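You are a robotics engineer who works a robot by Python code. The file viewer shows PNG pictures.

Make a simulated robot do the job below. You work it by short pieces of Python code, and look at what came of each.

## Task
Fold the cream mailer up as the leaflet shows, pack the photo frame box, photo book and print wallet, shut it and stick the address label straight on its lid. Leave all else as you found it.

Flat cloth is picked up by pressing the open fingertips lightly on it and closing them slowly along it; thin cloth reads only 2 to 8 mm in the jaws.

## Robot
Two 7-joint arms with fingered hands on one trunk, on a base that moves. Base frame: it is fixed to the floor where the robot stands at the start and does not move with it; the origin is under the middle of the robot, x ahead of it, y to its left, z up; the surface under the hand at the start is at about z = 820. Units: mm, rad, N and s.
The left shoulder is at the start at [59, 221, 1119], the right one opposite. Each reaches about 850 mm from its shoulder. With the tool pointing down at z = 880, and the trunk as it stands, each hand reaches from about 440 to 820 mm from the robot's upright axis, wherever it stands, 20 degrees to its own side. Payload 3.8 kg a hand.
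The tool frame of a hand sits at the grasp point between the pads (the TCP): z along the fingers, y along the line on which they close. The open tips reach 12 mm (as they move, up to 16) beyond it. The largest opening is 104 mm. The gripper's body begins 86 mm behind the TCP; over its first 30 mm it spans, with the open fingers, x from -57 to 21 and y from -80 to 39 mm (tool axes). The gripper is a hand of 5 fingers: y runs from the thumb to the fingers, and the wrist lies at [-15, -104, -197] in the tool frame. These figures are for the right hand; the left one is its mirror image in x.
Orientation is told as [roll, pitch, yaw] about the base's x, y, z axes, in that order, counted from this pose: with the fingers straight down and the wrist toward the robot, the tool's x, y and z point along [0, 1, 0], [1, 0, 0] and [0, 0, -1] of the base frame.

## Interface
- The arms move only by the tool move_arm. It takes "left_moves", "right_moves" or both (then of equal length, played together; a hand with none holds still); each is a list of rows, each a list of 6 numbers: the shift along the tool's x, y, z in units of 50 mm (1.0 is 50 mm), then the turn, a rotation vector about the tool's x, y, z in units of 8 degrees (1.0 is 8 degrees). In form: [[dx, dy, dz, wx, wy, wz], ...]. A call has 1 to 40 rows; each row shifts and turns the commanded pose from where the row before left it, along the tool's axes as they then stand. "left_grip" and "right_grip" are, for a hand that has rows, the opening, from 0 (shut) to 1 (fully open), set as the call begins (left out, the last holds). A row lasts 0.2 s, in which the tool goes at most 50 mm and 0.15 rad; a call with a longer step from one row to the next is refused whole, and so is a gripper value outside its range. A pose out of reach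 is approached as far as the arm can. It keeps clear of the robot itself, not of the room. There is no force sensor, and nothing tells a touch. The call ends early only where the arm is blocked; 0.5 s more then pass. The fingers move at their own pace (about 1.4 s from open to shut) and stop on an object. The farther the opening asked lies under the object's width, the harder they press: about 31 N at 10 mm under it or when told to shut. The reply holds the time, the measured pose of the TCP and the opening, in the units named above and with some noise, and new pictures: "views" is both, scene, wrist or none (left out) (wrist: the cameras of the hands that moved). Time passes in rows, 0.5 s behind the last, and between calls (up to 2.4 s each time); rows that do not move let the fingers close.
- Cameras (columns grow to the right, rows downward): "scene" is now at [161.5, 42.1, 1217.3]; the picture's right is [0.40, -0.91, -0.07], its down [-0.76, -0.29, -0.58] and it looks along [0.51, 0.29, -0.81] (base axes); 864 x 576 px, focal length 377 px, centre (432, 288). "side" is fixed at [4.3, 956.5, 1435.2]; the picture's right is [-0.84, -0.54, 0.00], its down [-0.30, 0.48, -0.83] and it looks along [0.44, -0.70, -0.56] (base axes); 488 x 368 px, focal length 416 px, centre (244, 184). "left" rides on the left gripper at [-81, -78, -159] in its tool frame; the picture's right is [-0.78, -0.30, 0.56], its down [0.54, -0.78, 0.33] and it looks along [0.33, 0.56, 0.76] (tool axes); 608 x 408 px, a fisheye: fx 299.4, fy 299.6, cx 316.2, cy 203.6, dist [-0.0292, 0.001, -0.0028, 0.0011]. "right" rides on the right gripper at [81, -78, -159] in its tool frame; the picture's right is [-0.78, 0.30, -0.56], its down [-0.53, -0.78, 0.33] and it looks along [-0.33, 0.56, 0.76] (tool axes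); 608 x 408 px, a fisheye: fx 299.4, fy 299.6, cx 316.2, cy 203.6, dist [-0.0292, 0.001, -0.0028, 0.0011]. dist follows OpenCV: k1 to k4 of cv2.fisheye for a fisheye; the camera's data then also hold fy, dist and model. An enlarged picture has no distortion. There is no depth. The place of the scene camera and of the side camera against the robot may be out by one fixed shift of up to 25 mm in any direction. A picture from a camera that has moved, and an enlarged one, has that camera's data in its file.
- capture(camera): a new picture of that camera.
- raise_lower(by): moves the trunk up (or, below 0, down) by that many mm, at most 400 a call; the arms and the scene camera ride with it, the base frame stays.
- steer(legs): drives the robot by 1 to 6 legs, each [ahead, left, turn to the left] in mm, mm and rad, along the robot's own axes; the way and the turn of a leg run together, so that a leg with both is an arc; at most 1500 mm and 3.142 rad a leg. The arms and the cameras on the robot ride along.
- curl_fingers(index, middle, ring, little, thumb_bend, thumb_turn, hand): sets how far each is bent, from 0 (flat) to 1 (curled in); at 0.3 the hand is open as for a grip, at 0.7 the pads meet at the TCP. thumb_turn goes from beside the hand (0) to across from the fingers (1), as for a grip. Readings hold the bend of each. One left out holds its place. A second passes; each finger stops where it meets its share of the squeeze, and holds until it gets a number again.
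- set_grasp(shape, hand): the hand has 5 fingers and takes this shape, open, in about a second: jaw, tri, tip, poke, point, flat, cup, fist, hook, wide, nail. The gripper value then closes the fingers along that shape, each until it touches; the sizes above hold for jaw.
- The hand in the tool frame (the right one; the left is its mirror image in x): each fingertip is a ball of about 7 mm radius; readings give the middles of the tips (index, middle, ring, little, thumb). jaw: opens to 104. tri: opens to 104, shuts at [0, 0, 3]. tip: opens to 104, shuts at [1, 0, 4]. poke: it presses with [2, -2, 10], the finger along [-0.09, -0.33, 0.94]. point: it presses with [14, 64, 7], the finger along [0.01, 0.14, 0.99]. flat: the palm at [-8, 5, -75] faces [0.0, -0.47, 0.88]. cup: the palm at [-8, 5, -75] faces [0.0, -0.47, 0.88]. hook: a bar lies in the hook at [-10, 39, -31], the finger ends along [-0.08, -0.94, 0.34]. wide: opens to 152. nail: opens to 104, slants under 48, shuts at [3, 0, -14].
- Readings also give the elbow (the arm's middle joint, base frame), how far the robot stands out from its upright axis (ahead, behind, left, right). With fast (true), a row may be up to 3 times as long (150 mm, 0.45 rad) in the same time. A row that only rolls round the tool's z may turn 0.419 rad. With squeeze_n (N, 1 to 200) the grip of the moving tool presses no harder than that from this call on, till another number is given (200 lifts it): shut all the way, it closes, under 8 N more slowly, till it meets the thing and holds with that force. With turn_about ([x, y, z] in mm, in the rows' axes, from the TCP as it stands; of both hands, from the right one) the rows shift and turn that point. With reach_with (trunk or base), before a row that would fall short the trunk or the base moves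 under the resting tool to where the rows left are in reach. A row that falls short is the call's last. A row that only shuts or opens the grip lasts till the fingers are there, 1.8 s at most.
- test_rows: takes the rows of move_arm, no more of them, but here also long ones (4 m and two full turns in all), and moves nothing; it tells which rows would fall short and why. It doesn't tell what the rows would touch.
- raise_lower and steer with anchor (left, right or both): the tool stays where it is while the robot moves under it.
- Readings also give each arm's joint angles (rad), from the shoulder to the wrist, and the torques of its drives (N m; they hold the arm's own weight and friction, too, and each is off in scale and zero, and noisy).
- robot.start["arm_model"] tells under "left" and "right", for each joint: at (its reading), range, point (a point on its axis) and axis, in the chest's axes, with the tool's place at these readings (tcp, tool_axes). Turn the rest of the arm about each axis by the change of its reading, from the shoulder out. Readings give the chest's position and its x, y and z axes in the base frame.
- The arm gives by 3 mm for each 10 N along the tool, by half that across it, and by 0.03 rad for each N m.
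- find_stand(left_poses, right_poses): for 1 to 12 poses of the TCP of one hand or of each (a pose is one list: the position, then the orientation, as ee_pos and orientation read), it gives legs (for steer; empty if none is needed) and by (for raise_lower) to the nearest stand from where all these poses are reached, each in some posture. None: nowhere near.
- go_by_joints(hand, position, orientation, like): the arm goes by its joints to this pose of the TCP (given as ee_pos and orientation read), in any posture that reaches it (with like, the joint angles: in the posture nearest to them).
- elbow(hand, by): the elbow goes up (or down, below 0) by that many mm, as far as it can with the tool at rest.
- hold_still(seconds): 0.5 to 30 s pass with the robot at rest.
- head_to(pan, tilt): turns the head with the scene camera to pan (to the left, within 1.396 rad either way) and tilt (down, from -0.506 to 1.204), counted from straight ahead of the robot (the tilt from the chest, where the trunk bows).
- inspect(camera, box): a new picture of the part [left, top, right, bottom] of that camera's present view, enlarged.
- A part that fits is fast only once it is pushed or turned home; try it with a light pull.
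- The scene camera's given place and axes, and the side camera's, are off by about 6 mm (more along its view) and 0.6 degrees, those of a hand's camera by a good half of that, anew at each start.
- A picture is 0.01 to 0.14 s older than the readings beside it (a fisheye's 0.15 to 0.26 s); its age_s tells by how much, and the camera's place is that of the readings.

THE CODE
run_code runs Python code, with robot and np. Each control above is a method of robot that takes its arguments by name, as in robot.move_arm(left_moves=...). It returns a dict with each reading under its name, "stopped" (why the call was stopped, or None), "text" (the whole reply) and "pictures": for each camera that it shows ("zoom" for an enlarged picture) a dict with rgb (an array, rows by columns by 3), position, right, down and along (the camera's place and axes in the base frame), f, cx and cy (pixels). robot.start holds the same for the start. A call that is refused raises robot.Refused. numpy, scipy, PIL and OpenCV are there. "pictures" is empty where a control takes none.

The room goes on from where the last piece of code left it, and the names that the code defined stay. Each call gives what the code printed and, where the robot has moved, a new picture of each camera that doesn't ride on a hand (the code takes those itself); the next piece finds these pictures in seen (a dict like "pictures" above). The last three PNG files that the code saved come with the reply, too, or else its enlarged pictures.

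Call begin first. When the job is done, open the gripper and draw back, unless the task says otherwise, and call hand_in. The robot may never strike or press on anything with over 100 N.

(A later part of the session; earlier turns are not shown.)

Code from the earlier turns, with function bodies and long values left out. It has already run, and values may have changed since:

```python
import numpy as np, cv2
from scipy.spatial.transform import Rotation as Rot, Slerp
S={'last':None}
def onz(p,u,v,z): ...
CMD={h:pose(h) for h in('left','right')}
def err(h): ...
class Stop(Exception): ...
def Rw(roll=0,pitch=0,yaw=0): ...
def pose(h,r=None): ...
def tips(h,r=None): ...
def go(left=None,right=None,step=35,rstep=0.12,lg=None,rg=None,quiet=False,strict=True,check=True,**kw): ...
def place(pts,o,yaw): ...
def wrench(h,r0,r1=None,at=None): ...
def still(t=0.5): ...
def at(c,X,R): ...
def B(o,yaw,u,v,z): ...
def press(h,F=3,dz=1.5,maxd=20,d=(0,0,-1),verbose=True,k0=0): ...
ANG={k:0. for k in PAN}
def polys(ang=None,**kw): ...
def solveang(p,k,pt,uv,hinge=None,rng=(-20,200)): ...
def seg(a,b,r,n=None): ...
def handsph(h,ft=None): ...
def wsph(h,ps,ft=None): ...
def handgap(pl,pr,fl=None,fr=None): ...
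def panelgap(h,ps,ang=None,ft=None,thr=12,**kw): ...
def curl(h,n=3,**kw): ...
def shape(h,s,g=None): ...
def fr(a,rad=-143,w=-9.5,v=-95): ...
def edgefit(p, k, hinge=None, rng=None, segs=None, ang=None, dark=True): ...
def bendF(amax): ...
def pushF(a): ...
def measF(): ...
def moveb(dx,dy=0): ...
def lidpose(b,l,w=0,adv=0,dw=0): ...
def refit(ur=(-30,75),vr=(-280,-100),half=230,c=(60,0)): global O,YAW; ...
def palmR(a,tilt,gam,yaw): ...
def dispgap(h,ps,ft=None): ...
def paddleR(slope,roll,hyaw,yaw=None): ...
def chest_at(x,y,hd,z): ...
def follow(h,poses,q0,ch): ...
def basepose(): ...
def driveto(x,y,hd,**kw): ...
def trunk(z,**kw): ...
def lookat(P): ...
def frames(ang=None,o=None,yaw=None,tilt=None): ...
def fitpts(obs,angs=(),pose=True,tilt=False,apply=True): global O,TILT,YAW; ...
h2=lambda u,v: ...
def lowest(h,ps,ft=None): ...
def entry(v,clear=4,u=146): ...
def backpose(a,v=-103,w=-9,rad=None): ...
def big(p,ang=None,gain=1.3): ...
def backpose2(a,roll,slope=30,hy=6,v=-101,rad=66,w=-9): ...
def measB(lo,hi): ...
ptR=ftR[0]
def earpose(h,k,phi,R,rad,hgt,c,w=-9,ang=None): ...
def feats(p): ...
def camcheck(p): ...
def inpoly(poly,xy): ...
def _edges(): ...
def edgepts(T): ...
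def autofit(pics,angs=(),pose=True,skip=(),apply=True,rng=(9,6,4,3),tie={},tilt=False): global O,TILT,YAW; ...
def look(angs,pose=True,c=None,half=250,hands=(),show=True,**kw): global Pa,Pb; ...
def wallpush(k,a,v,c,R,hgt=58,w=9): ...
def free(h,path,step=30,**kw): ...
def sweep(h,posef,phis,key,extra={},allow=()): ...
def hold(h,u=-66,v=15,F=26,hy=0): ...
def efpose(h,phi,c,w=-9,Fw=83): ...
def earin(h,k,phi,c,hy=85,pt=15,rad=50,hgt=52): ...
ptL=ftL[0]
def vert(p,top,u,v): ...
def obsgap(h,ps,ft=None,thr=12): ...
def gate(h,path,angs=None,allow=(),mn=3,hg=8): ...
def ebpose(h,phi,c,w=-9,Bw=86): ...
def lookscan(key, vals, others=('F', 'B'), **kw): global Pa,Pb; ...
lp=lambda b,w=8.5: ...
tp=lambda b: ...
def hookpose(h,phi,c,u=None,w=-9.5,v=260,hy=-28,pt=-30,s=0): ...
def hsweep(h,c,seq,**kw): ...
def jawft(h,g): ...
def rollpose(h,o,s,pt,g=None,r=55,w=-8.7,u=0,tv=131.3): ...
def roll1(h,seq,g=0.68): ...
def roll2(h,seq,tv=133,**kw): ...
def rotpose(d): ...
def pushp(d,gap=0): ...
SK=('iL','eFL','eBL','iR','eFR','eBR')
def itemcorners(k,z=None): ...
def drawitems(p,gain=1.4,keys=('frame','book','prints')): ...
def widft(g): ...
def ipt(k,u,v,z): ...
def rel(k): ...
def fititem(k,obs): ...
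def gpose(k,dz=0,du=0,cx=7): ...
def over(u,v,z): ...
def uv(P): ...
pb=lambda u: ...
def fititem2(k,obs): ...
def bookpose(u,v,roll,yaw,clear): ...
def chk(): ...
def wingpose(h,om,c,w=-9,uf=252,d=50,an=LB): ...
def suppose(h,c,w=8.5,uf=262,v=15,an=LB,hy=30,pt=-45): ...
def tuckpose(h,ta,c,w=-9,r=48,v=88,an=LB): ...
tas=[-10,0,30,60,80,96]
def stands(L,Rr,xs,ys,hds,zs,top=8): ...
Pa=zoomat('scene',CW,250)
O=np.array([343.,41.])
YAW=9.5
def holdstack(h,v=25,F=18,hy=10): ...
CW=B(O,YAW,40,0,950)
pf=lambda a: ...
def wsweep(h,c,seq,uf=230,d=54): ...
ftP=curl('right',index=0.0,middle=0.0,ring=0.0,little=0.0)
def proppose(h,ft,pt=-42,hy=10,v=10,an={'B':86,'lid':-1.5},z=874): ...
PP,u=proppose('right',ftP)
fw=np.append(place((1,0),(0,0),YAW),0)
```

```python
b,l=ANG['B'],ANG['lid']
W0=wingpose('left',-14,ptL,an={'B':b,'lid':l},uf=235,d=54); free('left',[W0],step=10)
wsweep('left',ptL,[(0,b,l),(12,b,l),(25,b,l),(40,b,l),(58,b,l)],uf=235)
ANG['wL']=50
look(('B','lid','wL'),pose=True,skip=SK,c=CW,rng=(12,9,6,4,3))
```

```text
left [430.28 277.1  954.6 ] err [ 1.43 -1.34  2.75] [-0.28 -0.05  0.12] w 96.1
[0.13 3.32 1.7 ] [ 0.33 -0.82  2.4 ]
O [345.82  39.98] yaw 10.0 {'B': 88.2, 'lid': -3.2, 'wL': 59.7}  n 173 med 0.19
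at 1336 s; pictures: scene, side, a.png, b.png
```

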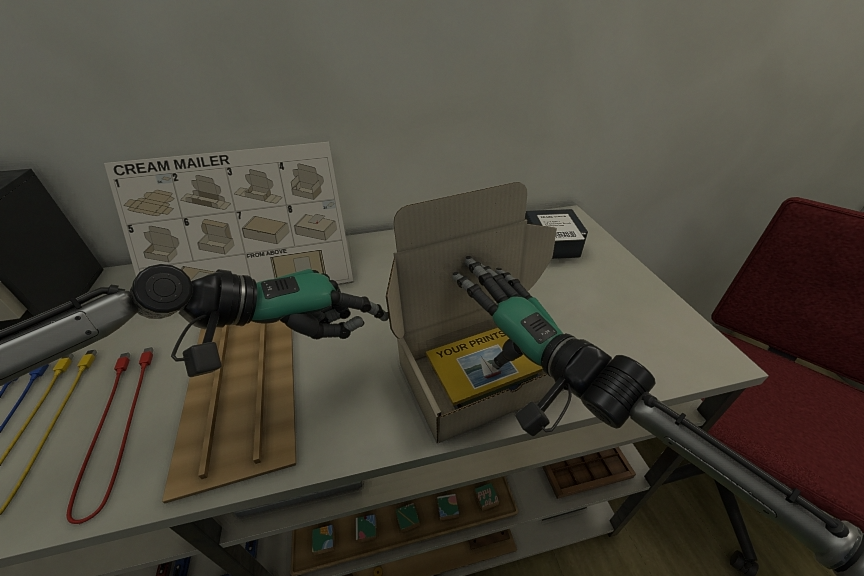

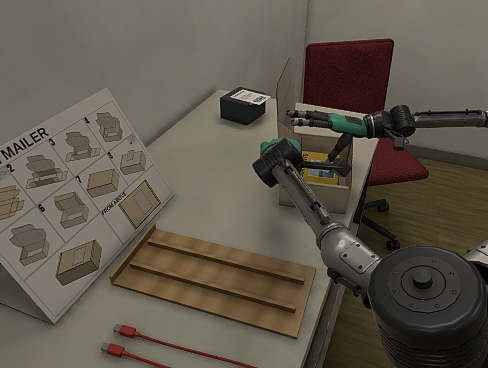

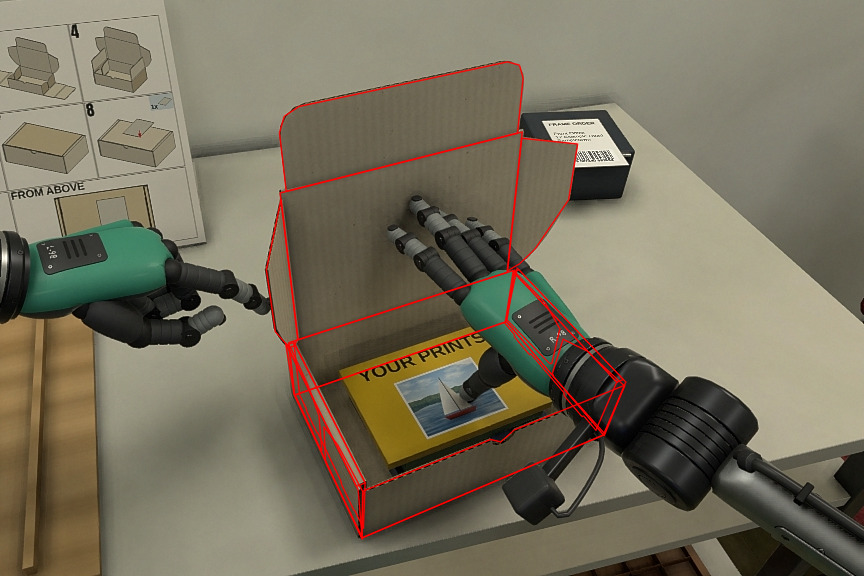

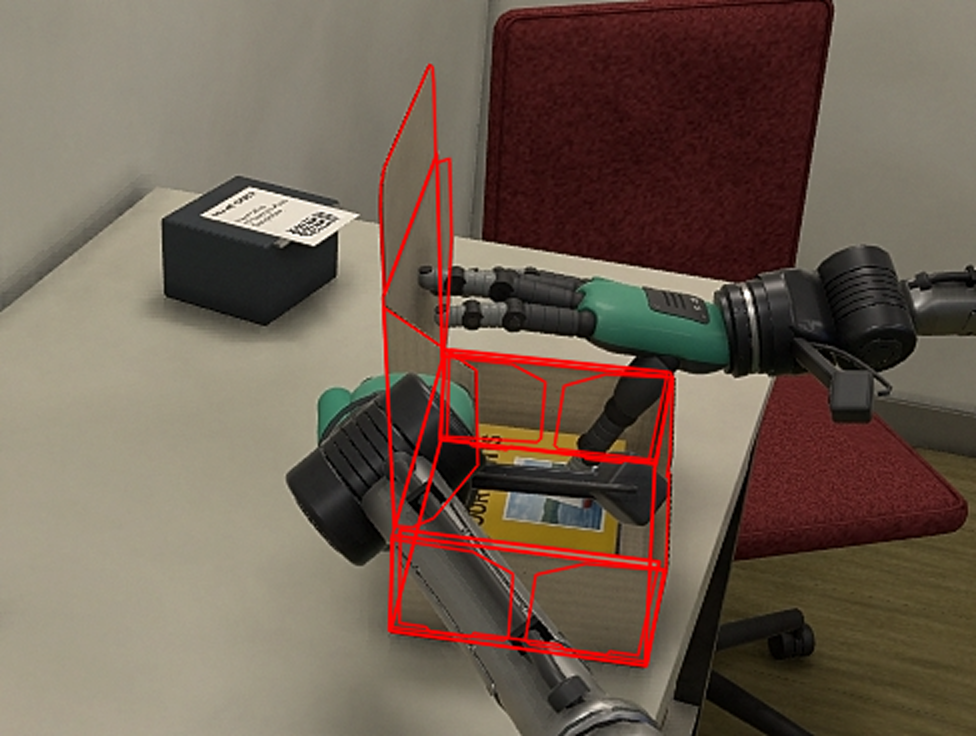

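```python
b,l=ANG['B'],ANG['lid']
wsweep('left',ptL,[(72,b,l),(86,b,l),(100,b,l),(114,b,l)],uf=235,d=52)
look(('B','lid','wL'),pose=False,skip=SK,c=CW,show=False)
wsweep('left',ptL,[(100,b,l),(86,b,l),(72,b,l),(58,b,l)],uf=235,d=52)
p,R=CMD['left']; go(left=(p+[-10,50,0],R),step=12)
ANG['wL']=78
look(('B','lid','wL'),pose=True,skip=SK,c=CW)
```

```text
[-3.9   6.89  2.84] [ 0.79 -0.3   0.91]
O [345.82  39.98] yaw 10.0 {'B': 87.7, 'lid': -3.8, 'wL': 112.5}  n 160 med 0.25
[ 1.25 -4.6  -2.23] [-0.02 -2.07  3.34]
left [356.47 302.25 959.2 ] err [-0.59 -0.75  2.14] [-0.04 -0.07  0.14] w 0.3
O [345.82  39.95] yaw 10.0 {'B': 88.4, 'lid': -4.3, 'wL': 75.5}  n 179 med 0.21
at 1345 s; pictures: scene, side, a.png, b.png
```

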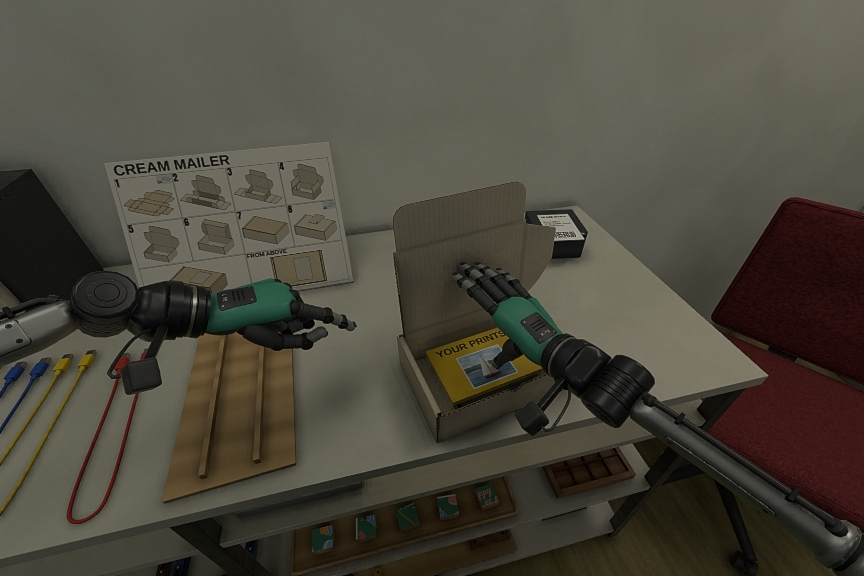

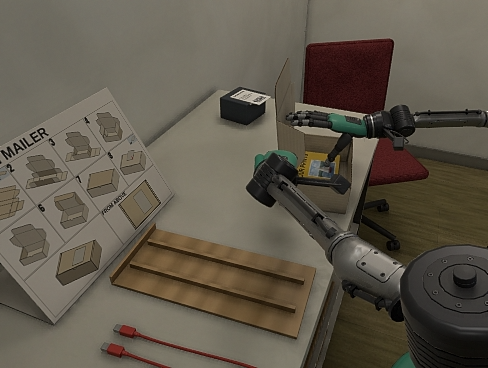

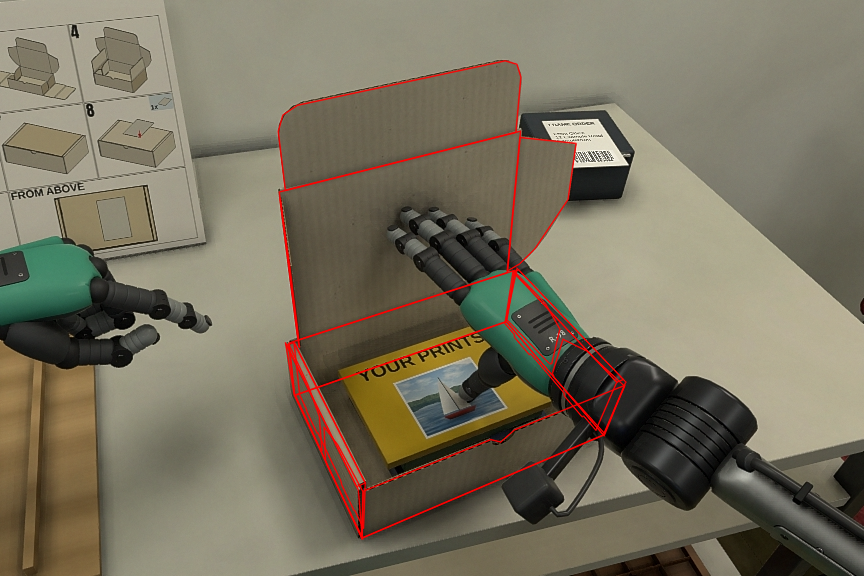

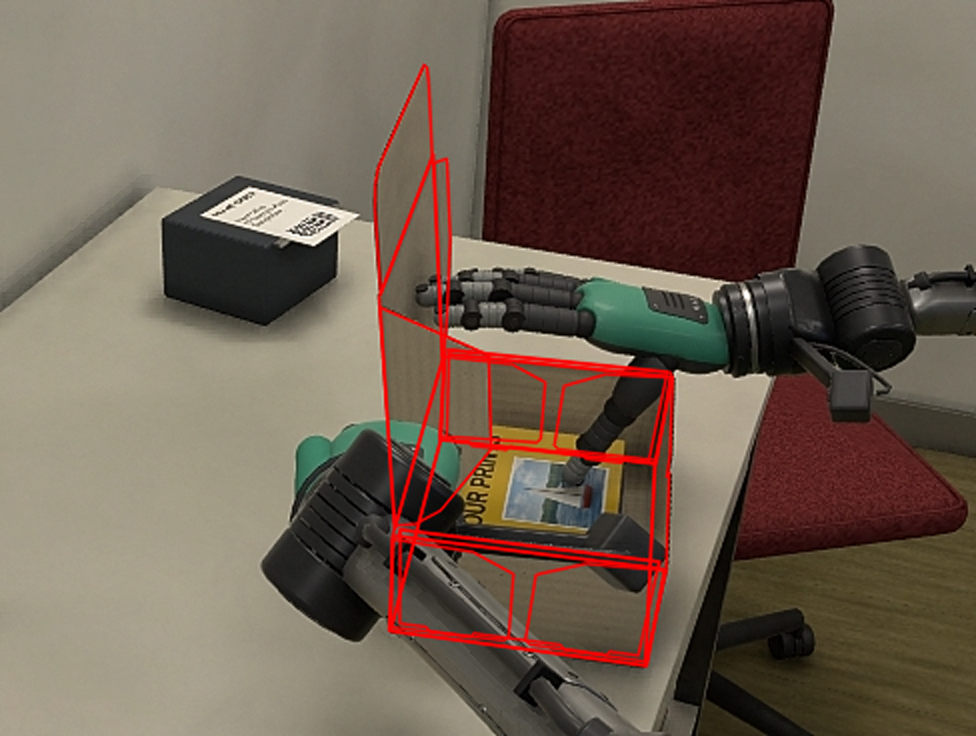

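```python
b,l=87.7,-3.5
go(left=wingpose('left',62,ptL,an={'B':b,'lid':l},uf=235,d=52),step=12)
wsweep('left',ptL,[(76,b,l),(90,b,l),(104,b,l),(114,b,l),(122,b,l)],uf=235,d=52)
look(('B','lid','wL'),pose=False,skip=SK,c=CW,show=False)
wsweep('left',ptL,[(105,b,l),(90,b,l),(76,b,l),(62,b,l)],uf=235,d=52)
p,R=CMD['left']; go(left=(p+[-30,60,0],R),step=12)
pr,R=CMD['right']; pr=pose('right')[0]
go(right=[(pr+[0,0,10],R),(pr-fw*15+[0,0,18],R),(pr-fw*40+[0,0,45],R),(pr-fw*90+[0,-20,60],Rw(0,-30,YAW+20))],step=10)
ANG['wL']=82
look(('B','lid','wL','F'),pose=True,skip=SK,c=CW)
```

```text
left [366.42 248.49 959.6 ] err [ 0.56 -1.58  1.9 ] [ 0.04 -0.15  0.  ] w 0.3
[-2.18  8.2   2.53] [ 0.42 -0.85  1.18]
O [345.82  39.95] yaw 10.0 {'B': 87.7, 'lid': -4.0, 'wL': 119.8}  n 158 med 0.25
[ 2.58 -9.38 -3.26] [ 0.4  -1.35  1.4 ]
left [336.01 308.91 959.  ] err [ 0.15 -1.16  1.3 ] [-0.12 -0.2   0.12] w 0.0
right [275.02   7.99 972.1 ] err [1.42 1.41 0.6 ] [ 0.25 -0.14 -0.09] w 143.3
O [345.62  39.99] yaw 10.1 {'B': 87.8, 'lid': -1.4, 'wL': 84.8, 'F': 91.0}  n 174 med 0.21
at 1359 s; pictures: scene, side, a.png, b.png
```

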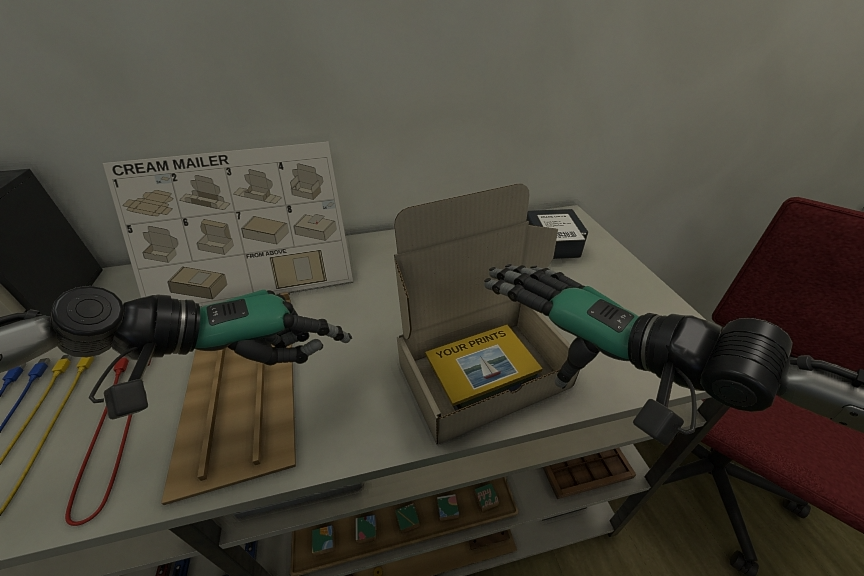

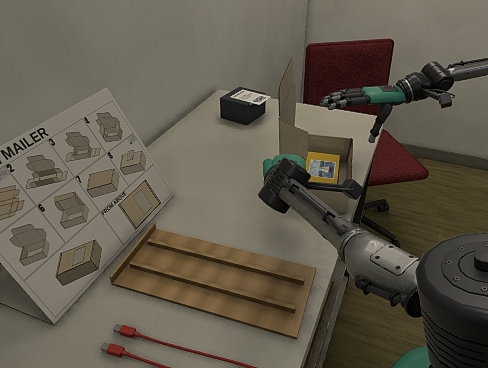

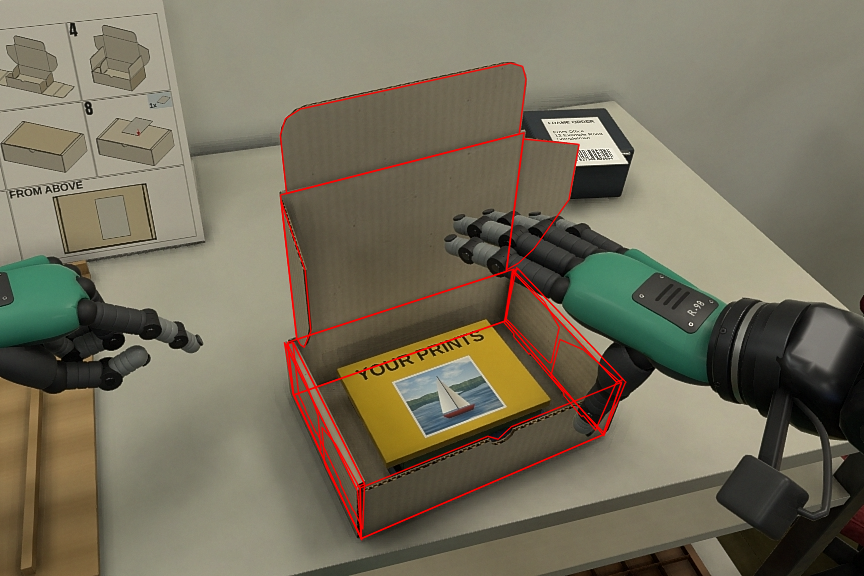

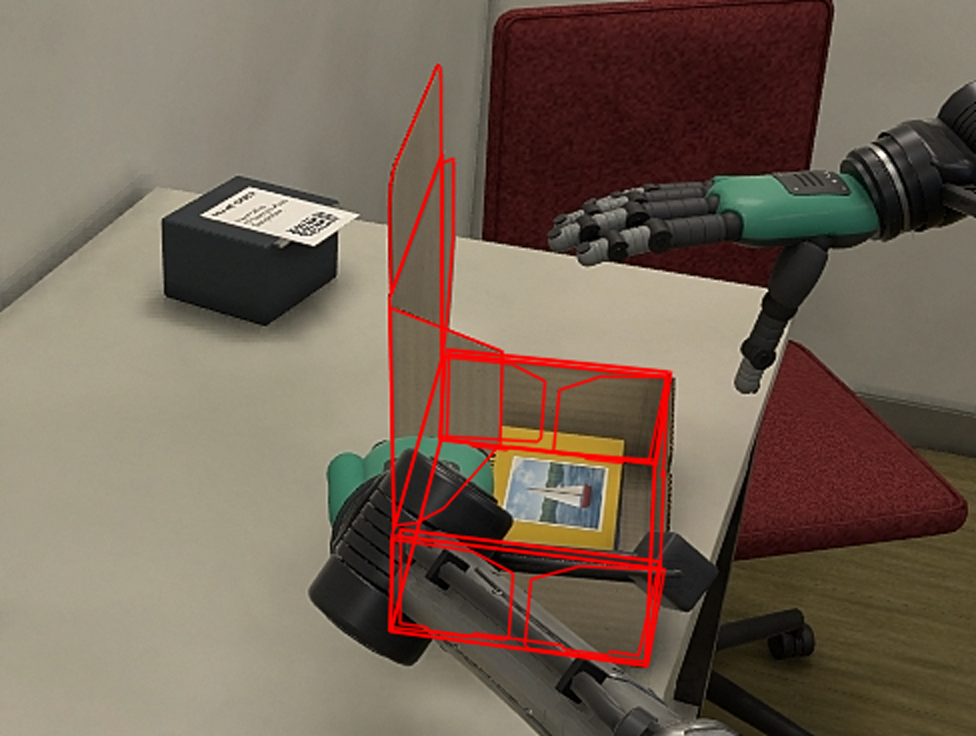

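```python
ANG['F']=88
c=onz(Pa,337,367,867),onz(Pa,487,320,867),onz(Pa,551,401,867),onz(Pa,387,464,867); print(uv(np.array(c)))
free('left',[(np.array([290,380,990.]),Rw(0,-25,-45))])
free('right',[(np.array([220,-170,1000.]),Rw(0,-25,45))])
shape('right','point'); shape('left','jaw',1.0); ftPL=curl('left',index=0.0,middle=0.0,ring=0.0,little=0.0)
LB={'B':87.5,'lid':-3}
PPL,u=proppose('left',ftPL,pt=-47,hy=3,v=-18,an=LB); print(u,uv(ftPL@PPL[1].T+PPL[0]),panelgap('left',PPL,{**LB,'wR':120,'tuck':100},thr=25))
WR=[wingpose('right',a,ptR,an=LB,uf=235,d=53) for a in(-14,0,30,60,90,120)]; TR=[tuckpose('right',a,ptR,an=LB,v=80) for a in tas]
print([round(handgap(PPL,q)) for q in WR+TR])
for a,q in zip(tas,TR): print(a,q[0].round(),panelgap('right',q,{**LB,'wR':83,'tuck':max(a,0)},thr=10))
r=S['last']
stands([PPL],WR+TR,(-190,-150,-120),(-60,-130,-200),(10,25),(1200,1240))
```

```text
[[ 58.8  82.9 867. ]
 [ 53.5 -75.2 867. ]
 [-53.4 -72.9 867. ]
 [-51.3  85.5 867. ]]
left [292.04 378.45 993.1 ] err [ 2.04 -1.55  3.1 ] [-0.25  0.04 -0.07] w 0.0
right [ 219.69 -169.51  999.3 ] err [-0.31  0.49 -0.7 ] [ 0.26 -0.04 -0.01] w 143.4
right point [0.29, 1.0, 1.0, 1.0, 0.98, 0.88] [[13.9, 62.8, -0.2], [-10.0, -7.3, -56.9], [-24.8, -10.0, -62.3], [-36.8, -10.3, -67.5], [16.6, 31.3, -27.3]]
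left jaw [0.31, 0.3, 0.3, 0.33, 0.34, 0.97] [[-6.1, 59.1, 3.4], [11.3, 59.0, 3.9], [26.4, 59.7, 0.2], [43.3, 54.0, -18.6], [0.3, -59.7, 0.7]]
left [0.0, 0.0, 0.0, 0.03, 0.32, 1.0] [[-12.1, 97.2, -23.6], [11.2, 105.7, -20.1], [33.3, 96.9, -23.4], [53.1, 74.3, -33.0], [-0.2, -58.4, 0.9]]
-12.45265648647036 [[  75.   -34.5 1004.5]
 [  84.6  -11.7 1008.3]
 [  77.3   10.8 1004.2]
 [  56.    31.8  994.2]
 [ -12.5  -18.   874. ]] {'lid': (-0.5, [11, 106, -20]), 'tuck': (23.3, [-11, 72, -57])}
[121, 122, 116, 102, 78, 52, 93, 92, 87, 73, 62, 53]
-10 [ 500.  -63. 1051.] {'tuck': (7.6, [13, 64, -16])}
0 [ 492.  -65. 1054.] {'tuck': (-0.6, [13, 64, -16])}
30 [ 466.  -71. 1055.] {'tuck': (-0.1, [14, 63, 0])}
60 [ 441.  -77. 1045.] {'tuck': (-0.1, [14, 63, 0])}
80 [ 429.  -82. 1034.] {'tuck': (-0.1, [14, 63, 0])}
96 [ 422.  -84. 1022.] {'tuck': (-0.0, [14, 63, 0])}
(np.float64(0.48), -150, -200, 25, 1240)
(np.float64(0.47), -120, -60, 10, 1200)
(np.float64(0.45), -120, -200, 25, 1240)
(np.float64(0.43), -120, -130, 10, 1200)
(np.float64(0.43), -150, -130, 25, 1200)
(np.float64(0.42), -150, -130, 25, 1240)
(np.float64(0.39), -120, -130, 25, 1200)
(np.float64(0.37), -120, -130, 25, 1240)
at 1372 s; pictures: scene, side
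```

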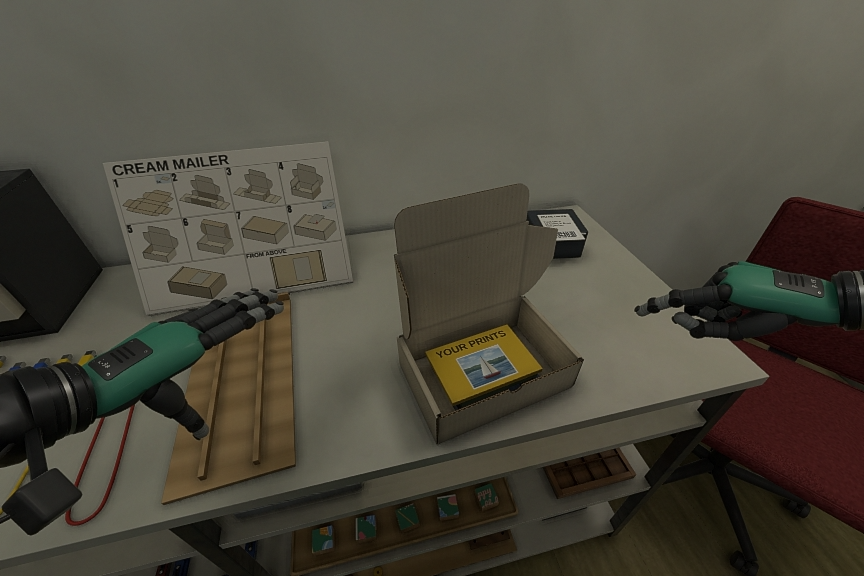

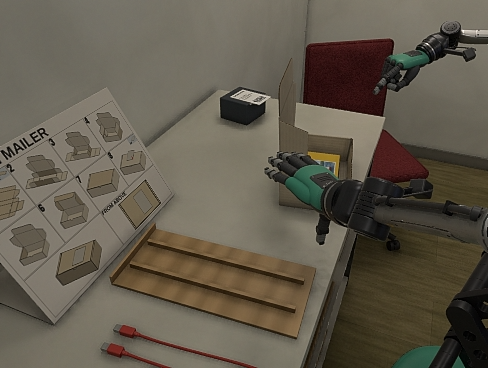

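```python
def drivecheck(wps):
    (b0,h0)=basepose(); P={h:pose(h) for h in('left','right')}; cur=(b0[0],b0[1],h0); bad=False; last=None
    for w in wps:
        seq=[(cur[0]+(w[0]-cur[0])*t,cur[1]+(w[1]-cur[1])*t,cur[2]) for t in np.linspace(0,1,15)]+[(w[0],w[1],cur[2]+(w[2]-cur[2])*t) for t in np.linspace(0,1,10)]
        for x,y,hd in seq:
            Rz=Rot.from_euler('z',hd-h0,degrees=True).as_matrix(); last={}
            for h,(p,R) in P.items():
                q=(Rz@(p-[*b0,0])+[x,y,0],Rz@R); last[h]=q[0].round(); g=panelgap(h,q,thr=20); g.update(obsgap(h,q,thr=20))
                if g: print(round(x),round(y),round(hd),h,g); bad=True
        cur=w
    print(last); return not bad
def safedrive(wps):
    if not drivecheck(wps): raise Stop('drive clearance')
    for w in wps: driveto(*w)
safedrive([(-260,200,-20),(-260,-110,18),(-140,-110,18)])
trunk(1215); lookat(CW)
look(('B','lid','wL','wR'),pose=True,skip=SK,c=CW)
```

```text
{'left': array([136., 272., 993.]), 'right': array([ 412., -207.,  999.])}
base [-263.18  198.08] -20.22541016811806 None
base [-257.1  -102.79] 18.33464944418634 None
base [-142.3  -111.43] 18.621128341751753 None
chest [-147.63 -112.34 1215.7 ] None
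O [345.93  38.9 ] yaw 10.0 {'B': 88.7, 'lid': -2.5, 'wL': 84.6, 'wR': -0.6}  n 256 med 0.24
at 1382 s; pictures: scene, side, a.png, b.png
```

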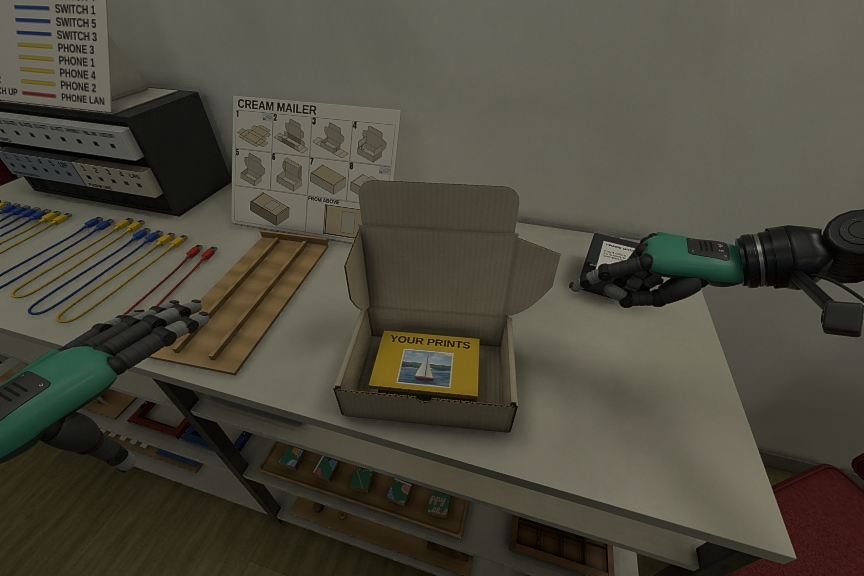

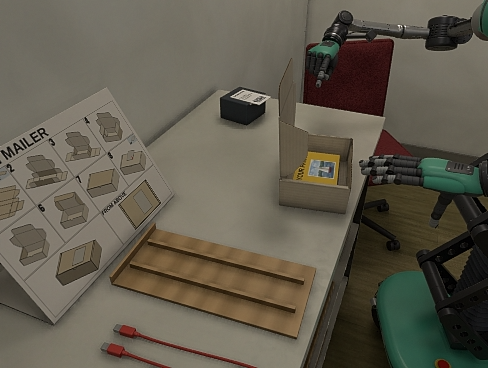

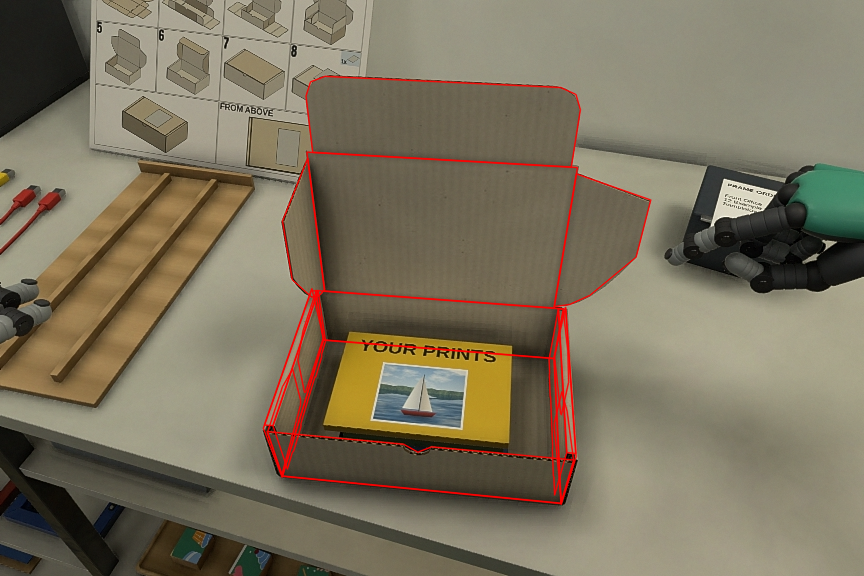

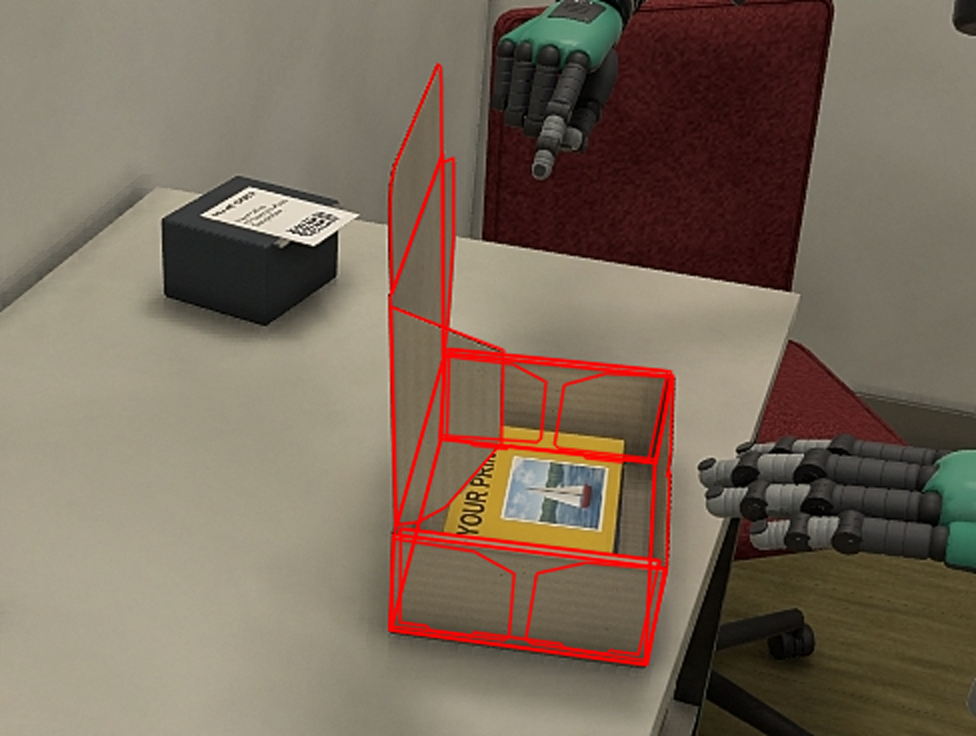

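```python
LB={'B':87.5,'lid':-3}; fw=np.append(place((1,0),(0,0),YAW),0)
PPL,u=proppose('left',ftPL,pt=-47,hy=3,v=-18,an=LB)
free('left',[(B(O,YAW,-110,60,985),Rw(0,-35,YAW-10)),(PPL[0]-fw*50+[0,0,55],PPL[1]),(PPL[0]-fw*30+[0,0,25],PPL[1])],step=20)
free('left',[(PPL[0]-fw*15+[0,0,12],PPL[1]),(PPL[0]+[0,0,7],PPL[1])],step=4,allow=('lid','tuck','stack'))
press('left',18,dz=2,maxd=26,verbose=False,k0=4); print(uv(tips('left')),err('left'))
look(('B','lid','wR'),pose=True,skip=SK,c=CW,show=False)
b,l=ANG['B'],ANG['lid']
W0=wingpose('right',-15,ptR,an={'B':b,'lid':l},uf=235,d=54)
free('right',[(W0[0]+[10,-60,20],W0[1]),W0],step=15)
wsweep('right',ptR,[(0,b,l),(12,b,l),(25,b,l),(40,b,l),(58,b,l)],uf=235)
look(('B','lid','wR'),pose=True,skip=SK,c=CW,rng=(12,9,6,4,3))
```

```text
left hand would fall short: row 2, 3, 4, 5, 6, 7, 8, 9, 10, 11 (row 2: joint 4 at its end (1 is at the shoulder); short by 14.0 mm and 0.017 rad; another posture of the arm reaches the last pose; with reach_with the robot looks for a place from which the rows are in reach)
left 
Traceback (most recent call last):
  File "code180", line 4, in <module>
    free('left',[(B(O,YAW,-110,60,985),Rw(0,-35,YAW-10)),(PPL[0]-fw*50+[0,0,55],PPL[1]),(PPL[0]-fw*30+[0,0,25],PPL[1])],step=20)
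    ~~~~^^^^^^^^^^^^^^^^^^^^^^^^^^^^^^^^^^^^^^^^^^^^^^^^^^^^^^^^^^^^^^^^^^^^^^^^^^^^^^^^^^^^^^^^^^^^^^^^^^^^^^^^^^^^^^^^^^^^^^^^
  File "code74", line 12, in free
    d=dense({h:aslist(path)},15,0.1)[h]; gate(h,d,**kw); return go(**{h:aslist(path)},step=step)
                                                                ~~^^^^^^^^^^^^^^^^^^^^^^^^^^^^^^
  File "code18", line 10, in go
    if 'every row is in reach' not in t: print(t.split('fingertips')[0][:600]); raise Stop('not in reach (nothing moved in this chunk)')
                                                                                ^^^^^^^^^^^^^^^^^^^^^^^^^^^^^^^^^^^^^^^^^^^^^^^^^^^^^^^^
Stop: not in reach (nothing moved in this chunk)
at 1382 s; pictures: scene, side
```

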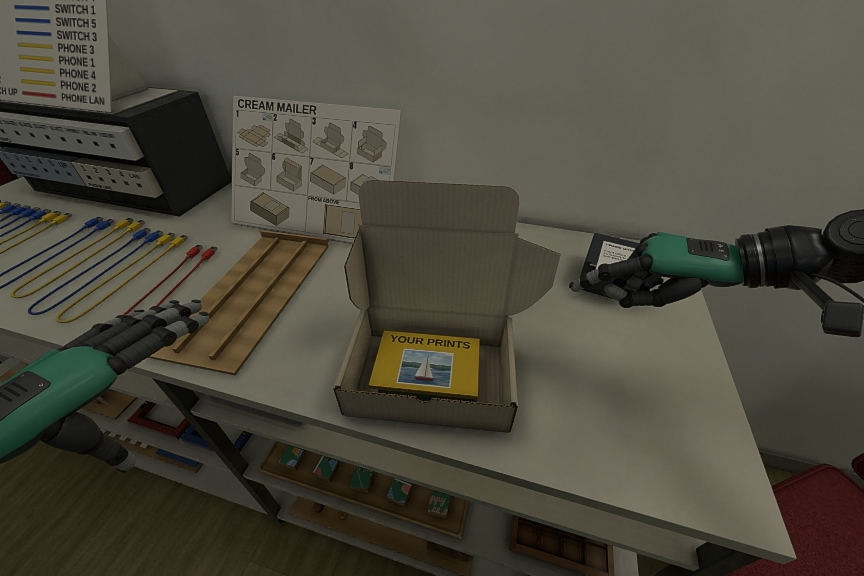

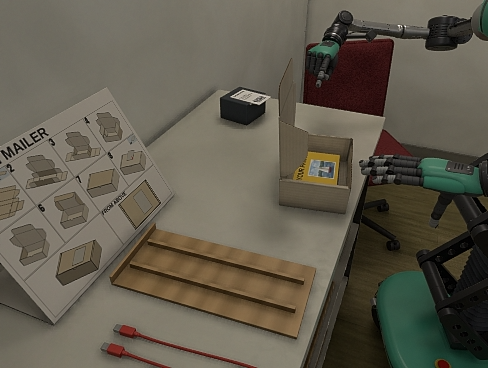

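```python
free('left',[(np.array([215,250,965.]),Rw(0,-28,-25)),(np.array([250,110,962.]),Rw(0,-35,-15)),(PPL[0]-fw*50+[0,0,50],PPL[1]),(PPL[0]-fw*30+[0,0,25],PPL[1])],step=20)
free('left',[(PPL[0]-fw*15+[0,0,12],PPL[1]),(PPL[0]+[0,0,7],PPL[1])],step=4,allow=('lid','tuck','stack'))
press('left',18,dz=2,maxd=26,verbose=False,k0=4); print(uv(tips('left')),err('left'))
look(('B','lid','wR'),pose=True,skip=SK,c=CW,show=False)
b,l=ANG['B'],ANG['lid']
W0=wingpose('right',-15,ptR,an={'B':b,'lid':l},uf=235,d=54)
free('right',[(W0[0]+[10,-60,20],W0[1]),W0],step=15)
wsweep('right',ptR,[(0,b,l),(12,b,l),(25,b,l),(40,b,l),(58,b,l)],uf=235)
look(('B','lid','wR'),pose=True,skip=SK,c=CW,rng=(12,9,6,4,3))
```

```text
left [346.09  19.53 942.8 ] err [-0.03  0.76  0.48] [-0.11 -0.05 -0.17] w 143.1
left [375.92  24.25 921.9 ] err [ 0.26  0.25 -2.42] [-0.07 -0.11 -0.07] w 143.1
[[  73.7  -35.2 1003.5]
 [  84.   -13.1 1008.8]
 [  76.2   10.1 1003. ]
 [  53.5   31.7  996.8]
 [ -10.4  -17.4  875.8]] (array([-2.1 , -1.07,  6.48]), array([-0.24,  0.62, -0.22]))
O [345.95  39.39] yaw 10.0 {'B': 88.2, 'lid': -2.8, 'wR': 1.7}  n 213 med 0.24
right [ 507.93 -157.2   953.  ] err [ 1.04 -0.42  0.14] [-0.08 -0.18  0.03] w 0.1
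[ 1.19  2.58 -0.6 ] [ 0.95 -1.03  0.46]
O [345.88  39.44] yaw 9.9 {'B': 88.3, 'lid': -3.8, 'wR': 58.7}  n 237 med 0.21
at 1404 s; pictures: scene, side, a.png, b.png
```

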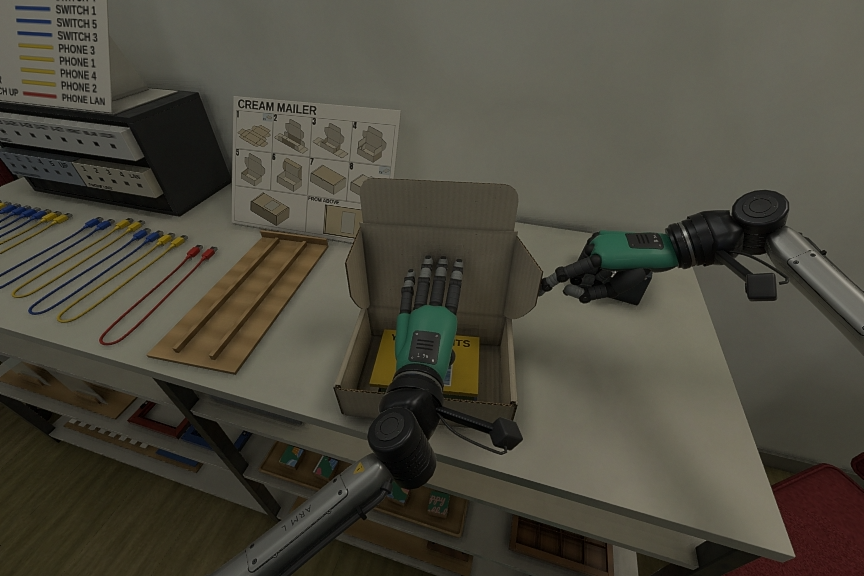

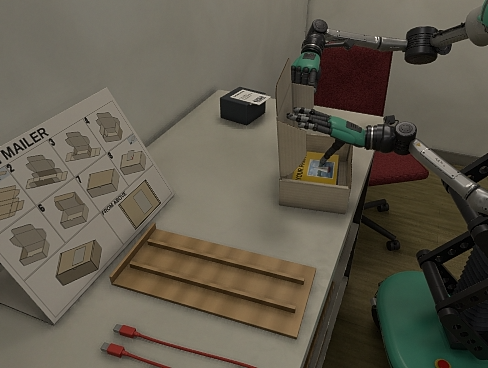

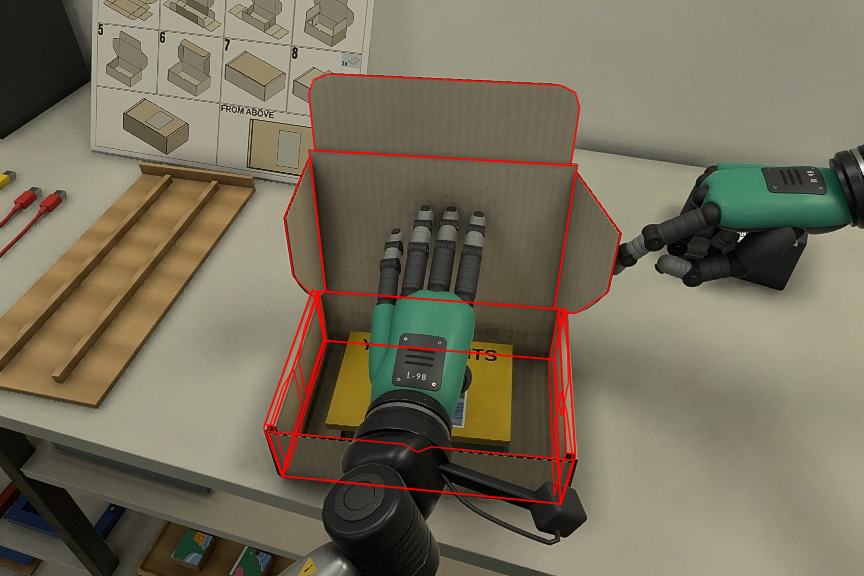

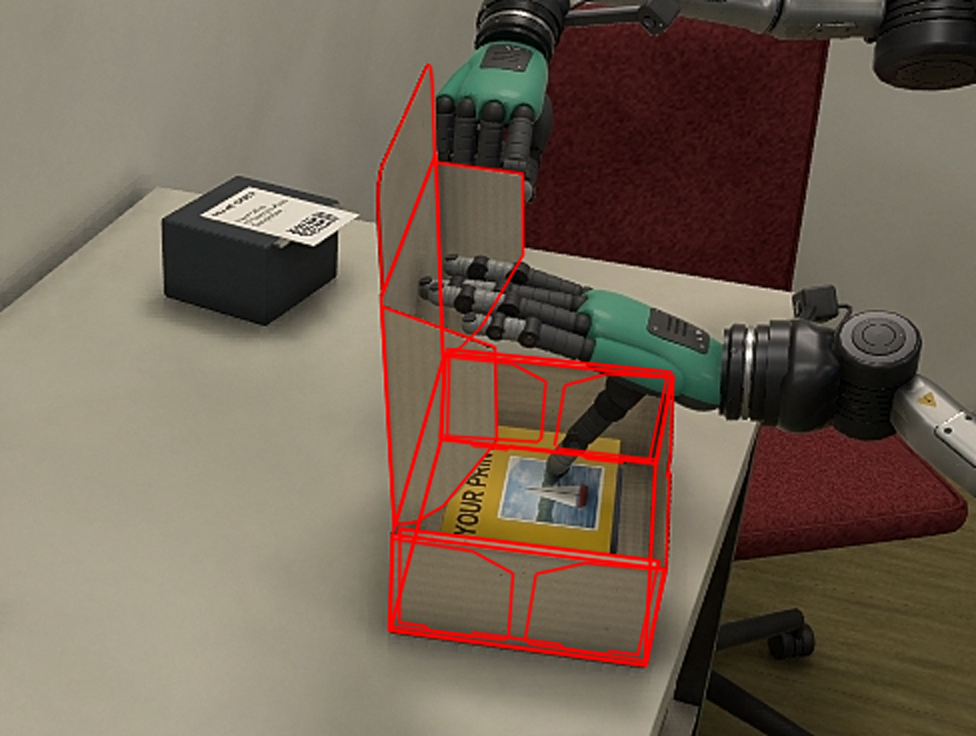

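```python
b,l=ANG['B'],ANG['lid']
wsweep('right',ptR,[(72,b,l),(86,b,l),(100,b,l),(112,b,l),(121,b,l)],uf=235,d=52)
look(('B','lid','wR'),pose=False,skip=SK,c=CW,show=False)
wsweep('right',ptR,[(105,b,l),(90,b,l),(76,b,l),(62,b,l)],uf=235,d=52)
p,R=CMD['right']; go(right=(p+[5,-35,0],R),step=12)
ANG['wR']=83
look(('B','lid','wR','wL'),pose=True,skip=SK,c=CW,show=False)
LB={'B':ANG['B'],'lid':ANG['lid']}
T0=tuckpose('right',-14,ptR,an=LB,v=80,r=52)
free('right',[(p+[20,-45,90],T0[1]),(T0[0]+[15,-60,10],T0[1]),T0],step=15)
look(('B','lid','tuck'),pose=True,skip=SK,c=CW)
```

```text
[-2.88 -1.18  1.04] [ 1.13 -0.67  0.17]
O [345.88  39.44] yaw 9.9 {'B': 88.3, 'lid': -3.2, 'wR': 121.8}  n 207 med 0.23
[ 2.1   2.54 -1.16] [ 1.07 -0.26 -0.32]
right [ 441.08 -187.22  958.7 ] err [0.35 0.52 0.18] [ 0.07 -0.21  0.07] w 0.0
O [345.94  39.62] yaw 9.8 {'B': 88.8, 'lid': -4.0, 'wR': 82.2, 'wL': 84.8}  n 222 med 0.16
right [ 501.13  -63.19 1053.6 ] err [-0.73  0.69  0.35] [-0.22 -0.09  0.  ] w 0.0
O [346.04  39.28] yaw 9.9 {'B': 88.6, 'lid': -3.8, 'tuck': -0.5}  n 206 med 0.21
at 1418 s; pictures: scene, side, a.png, b.png
```

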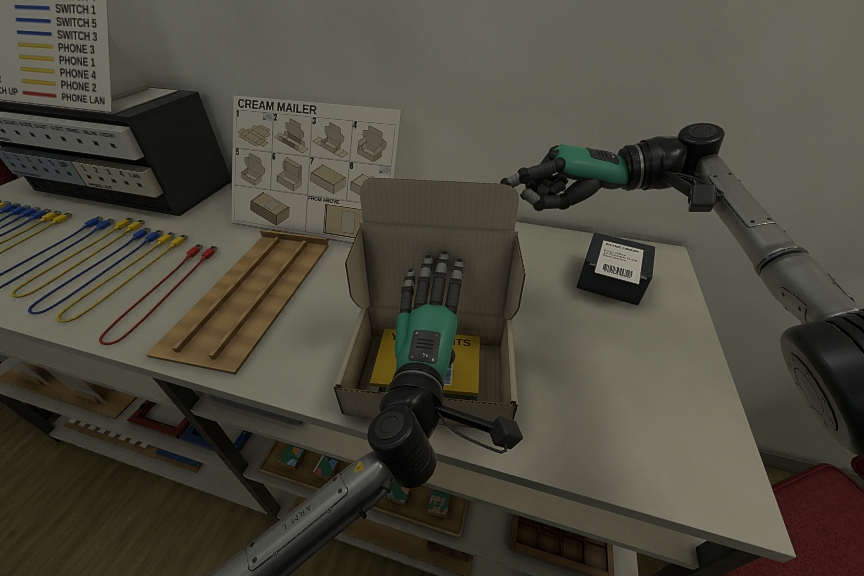

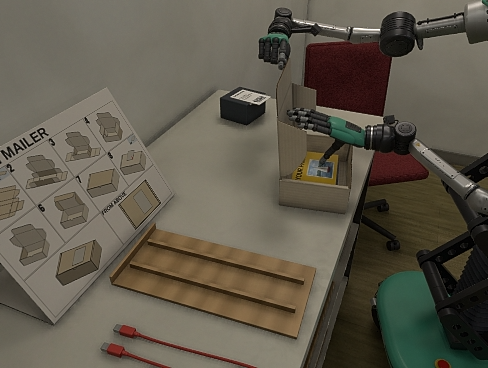

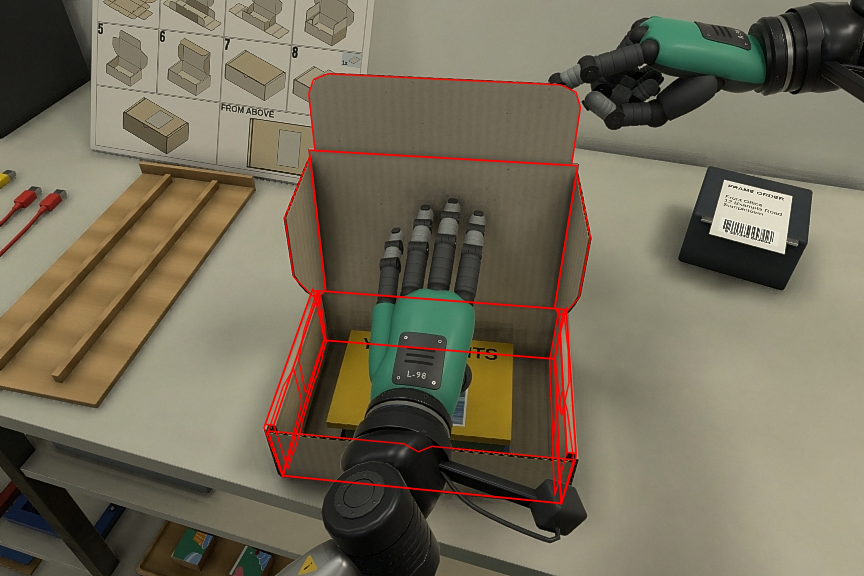

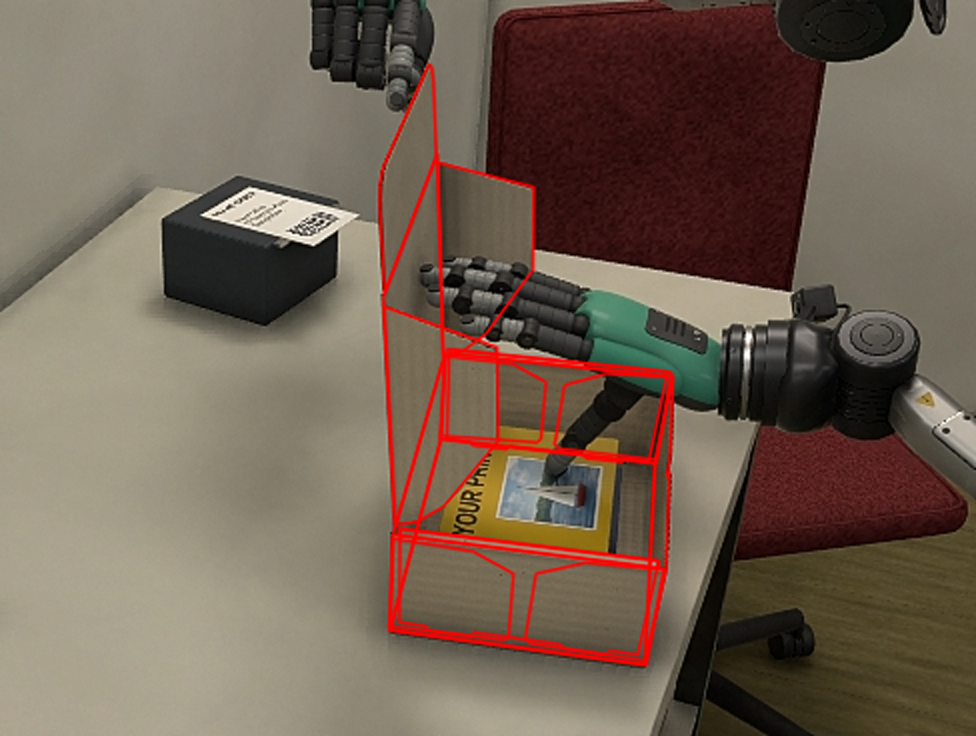

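```python
def tsweep(seq,r=52,v=80):
    path=[tuckpose('right',a,ptR,an={'B':b,'lid':l},v=v,r=r) for a,b,l in seq]
    gate('right',path,[{'tuck':a,'B':b,'lid':l} for a,b,l in seq],allow=('tuck',),hg=5)
    r0=still(); go(right=path,step=5,rstep=0.05,quiet=True); print(wrench('right',r0),err('right')[0]); a,b,l=seq[-1]; ANG.update({'tuck':a,'B':b,'lid':l})
b,l=ANG['B'],ANG['lid']
tsweep([(0,b,l),(12,b,l),(25,b,l),(38,b,l+1),(50,b,l+1)])
ANG['tuck']=40
look(('B','lid','tuck'),pose=True,skip=SK,c=CW,rng=(14,9,6,4,3)); print(uv(tips('left')))
```

```text
[4.68 4.46 2.13] [0.7  0.22 1.31]
O [349.71  40.36] yaw 8.2 {'B': 85.1, 'lid': 6.4, 'tuck': 30.3}  n 215 med 0.17
[[  68.2  -34.6 1003.4]
 [  77.3  -10.8 1010.2]
 [  69.1   10.8 1003.2]
 [  45.9   31.6  996.3]
 [  -8.1  -18.8  875.7]]
at 1422 s; pictures: scene, side, a.png, b.png
```

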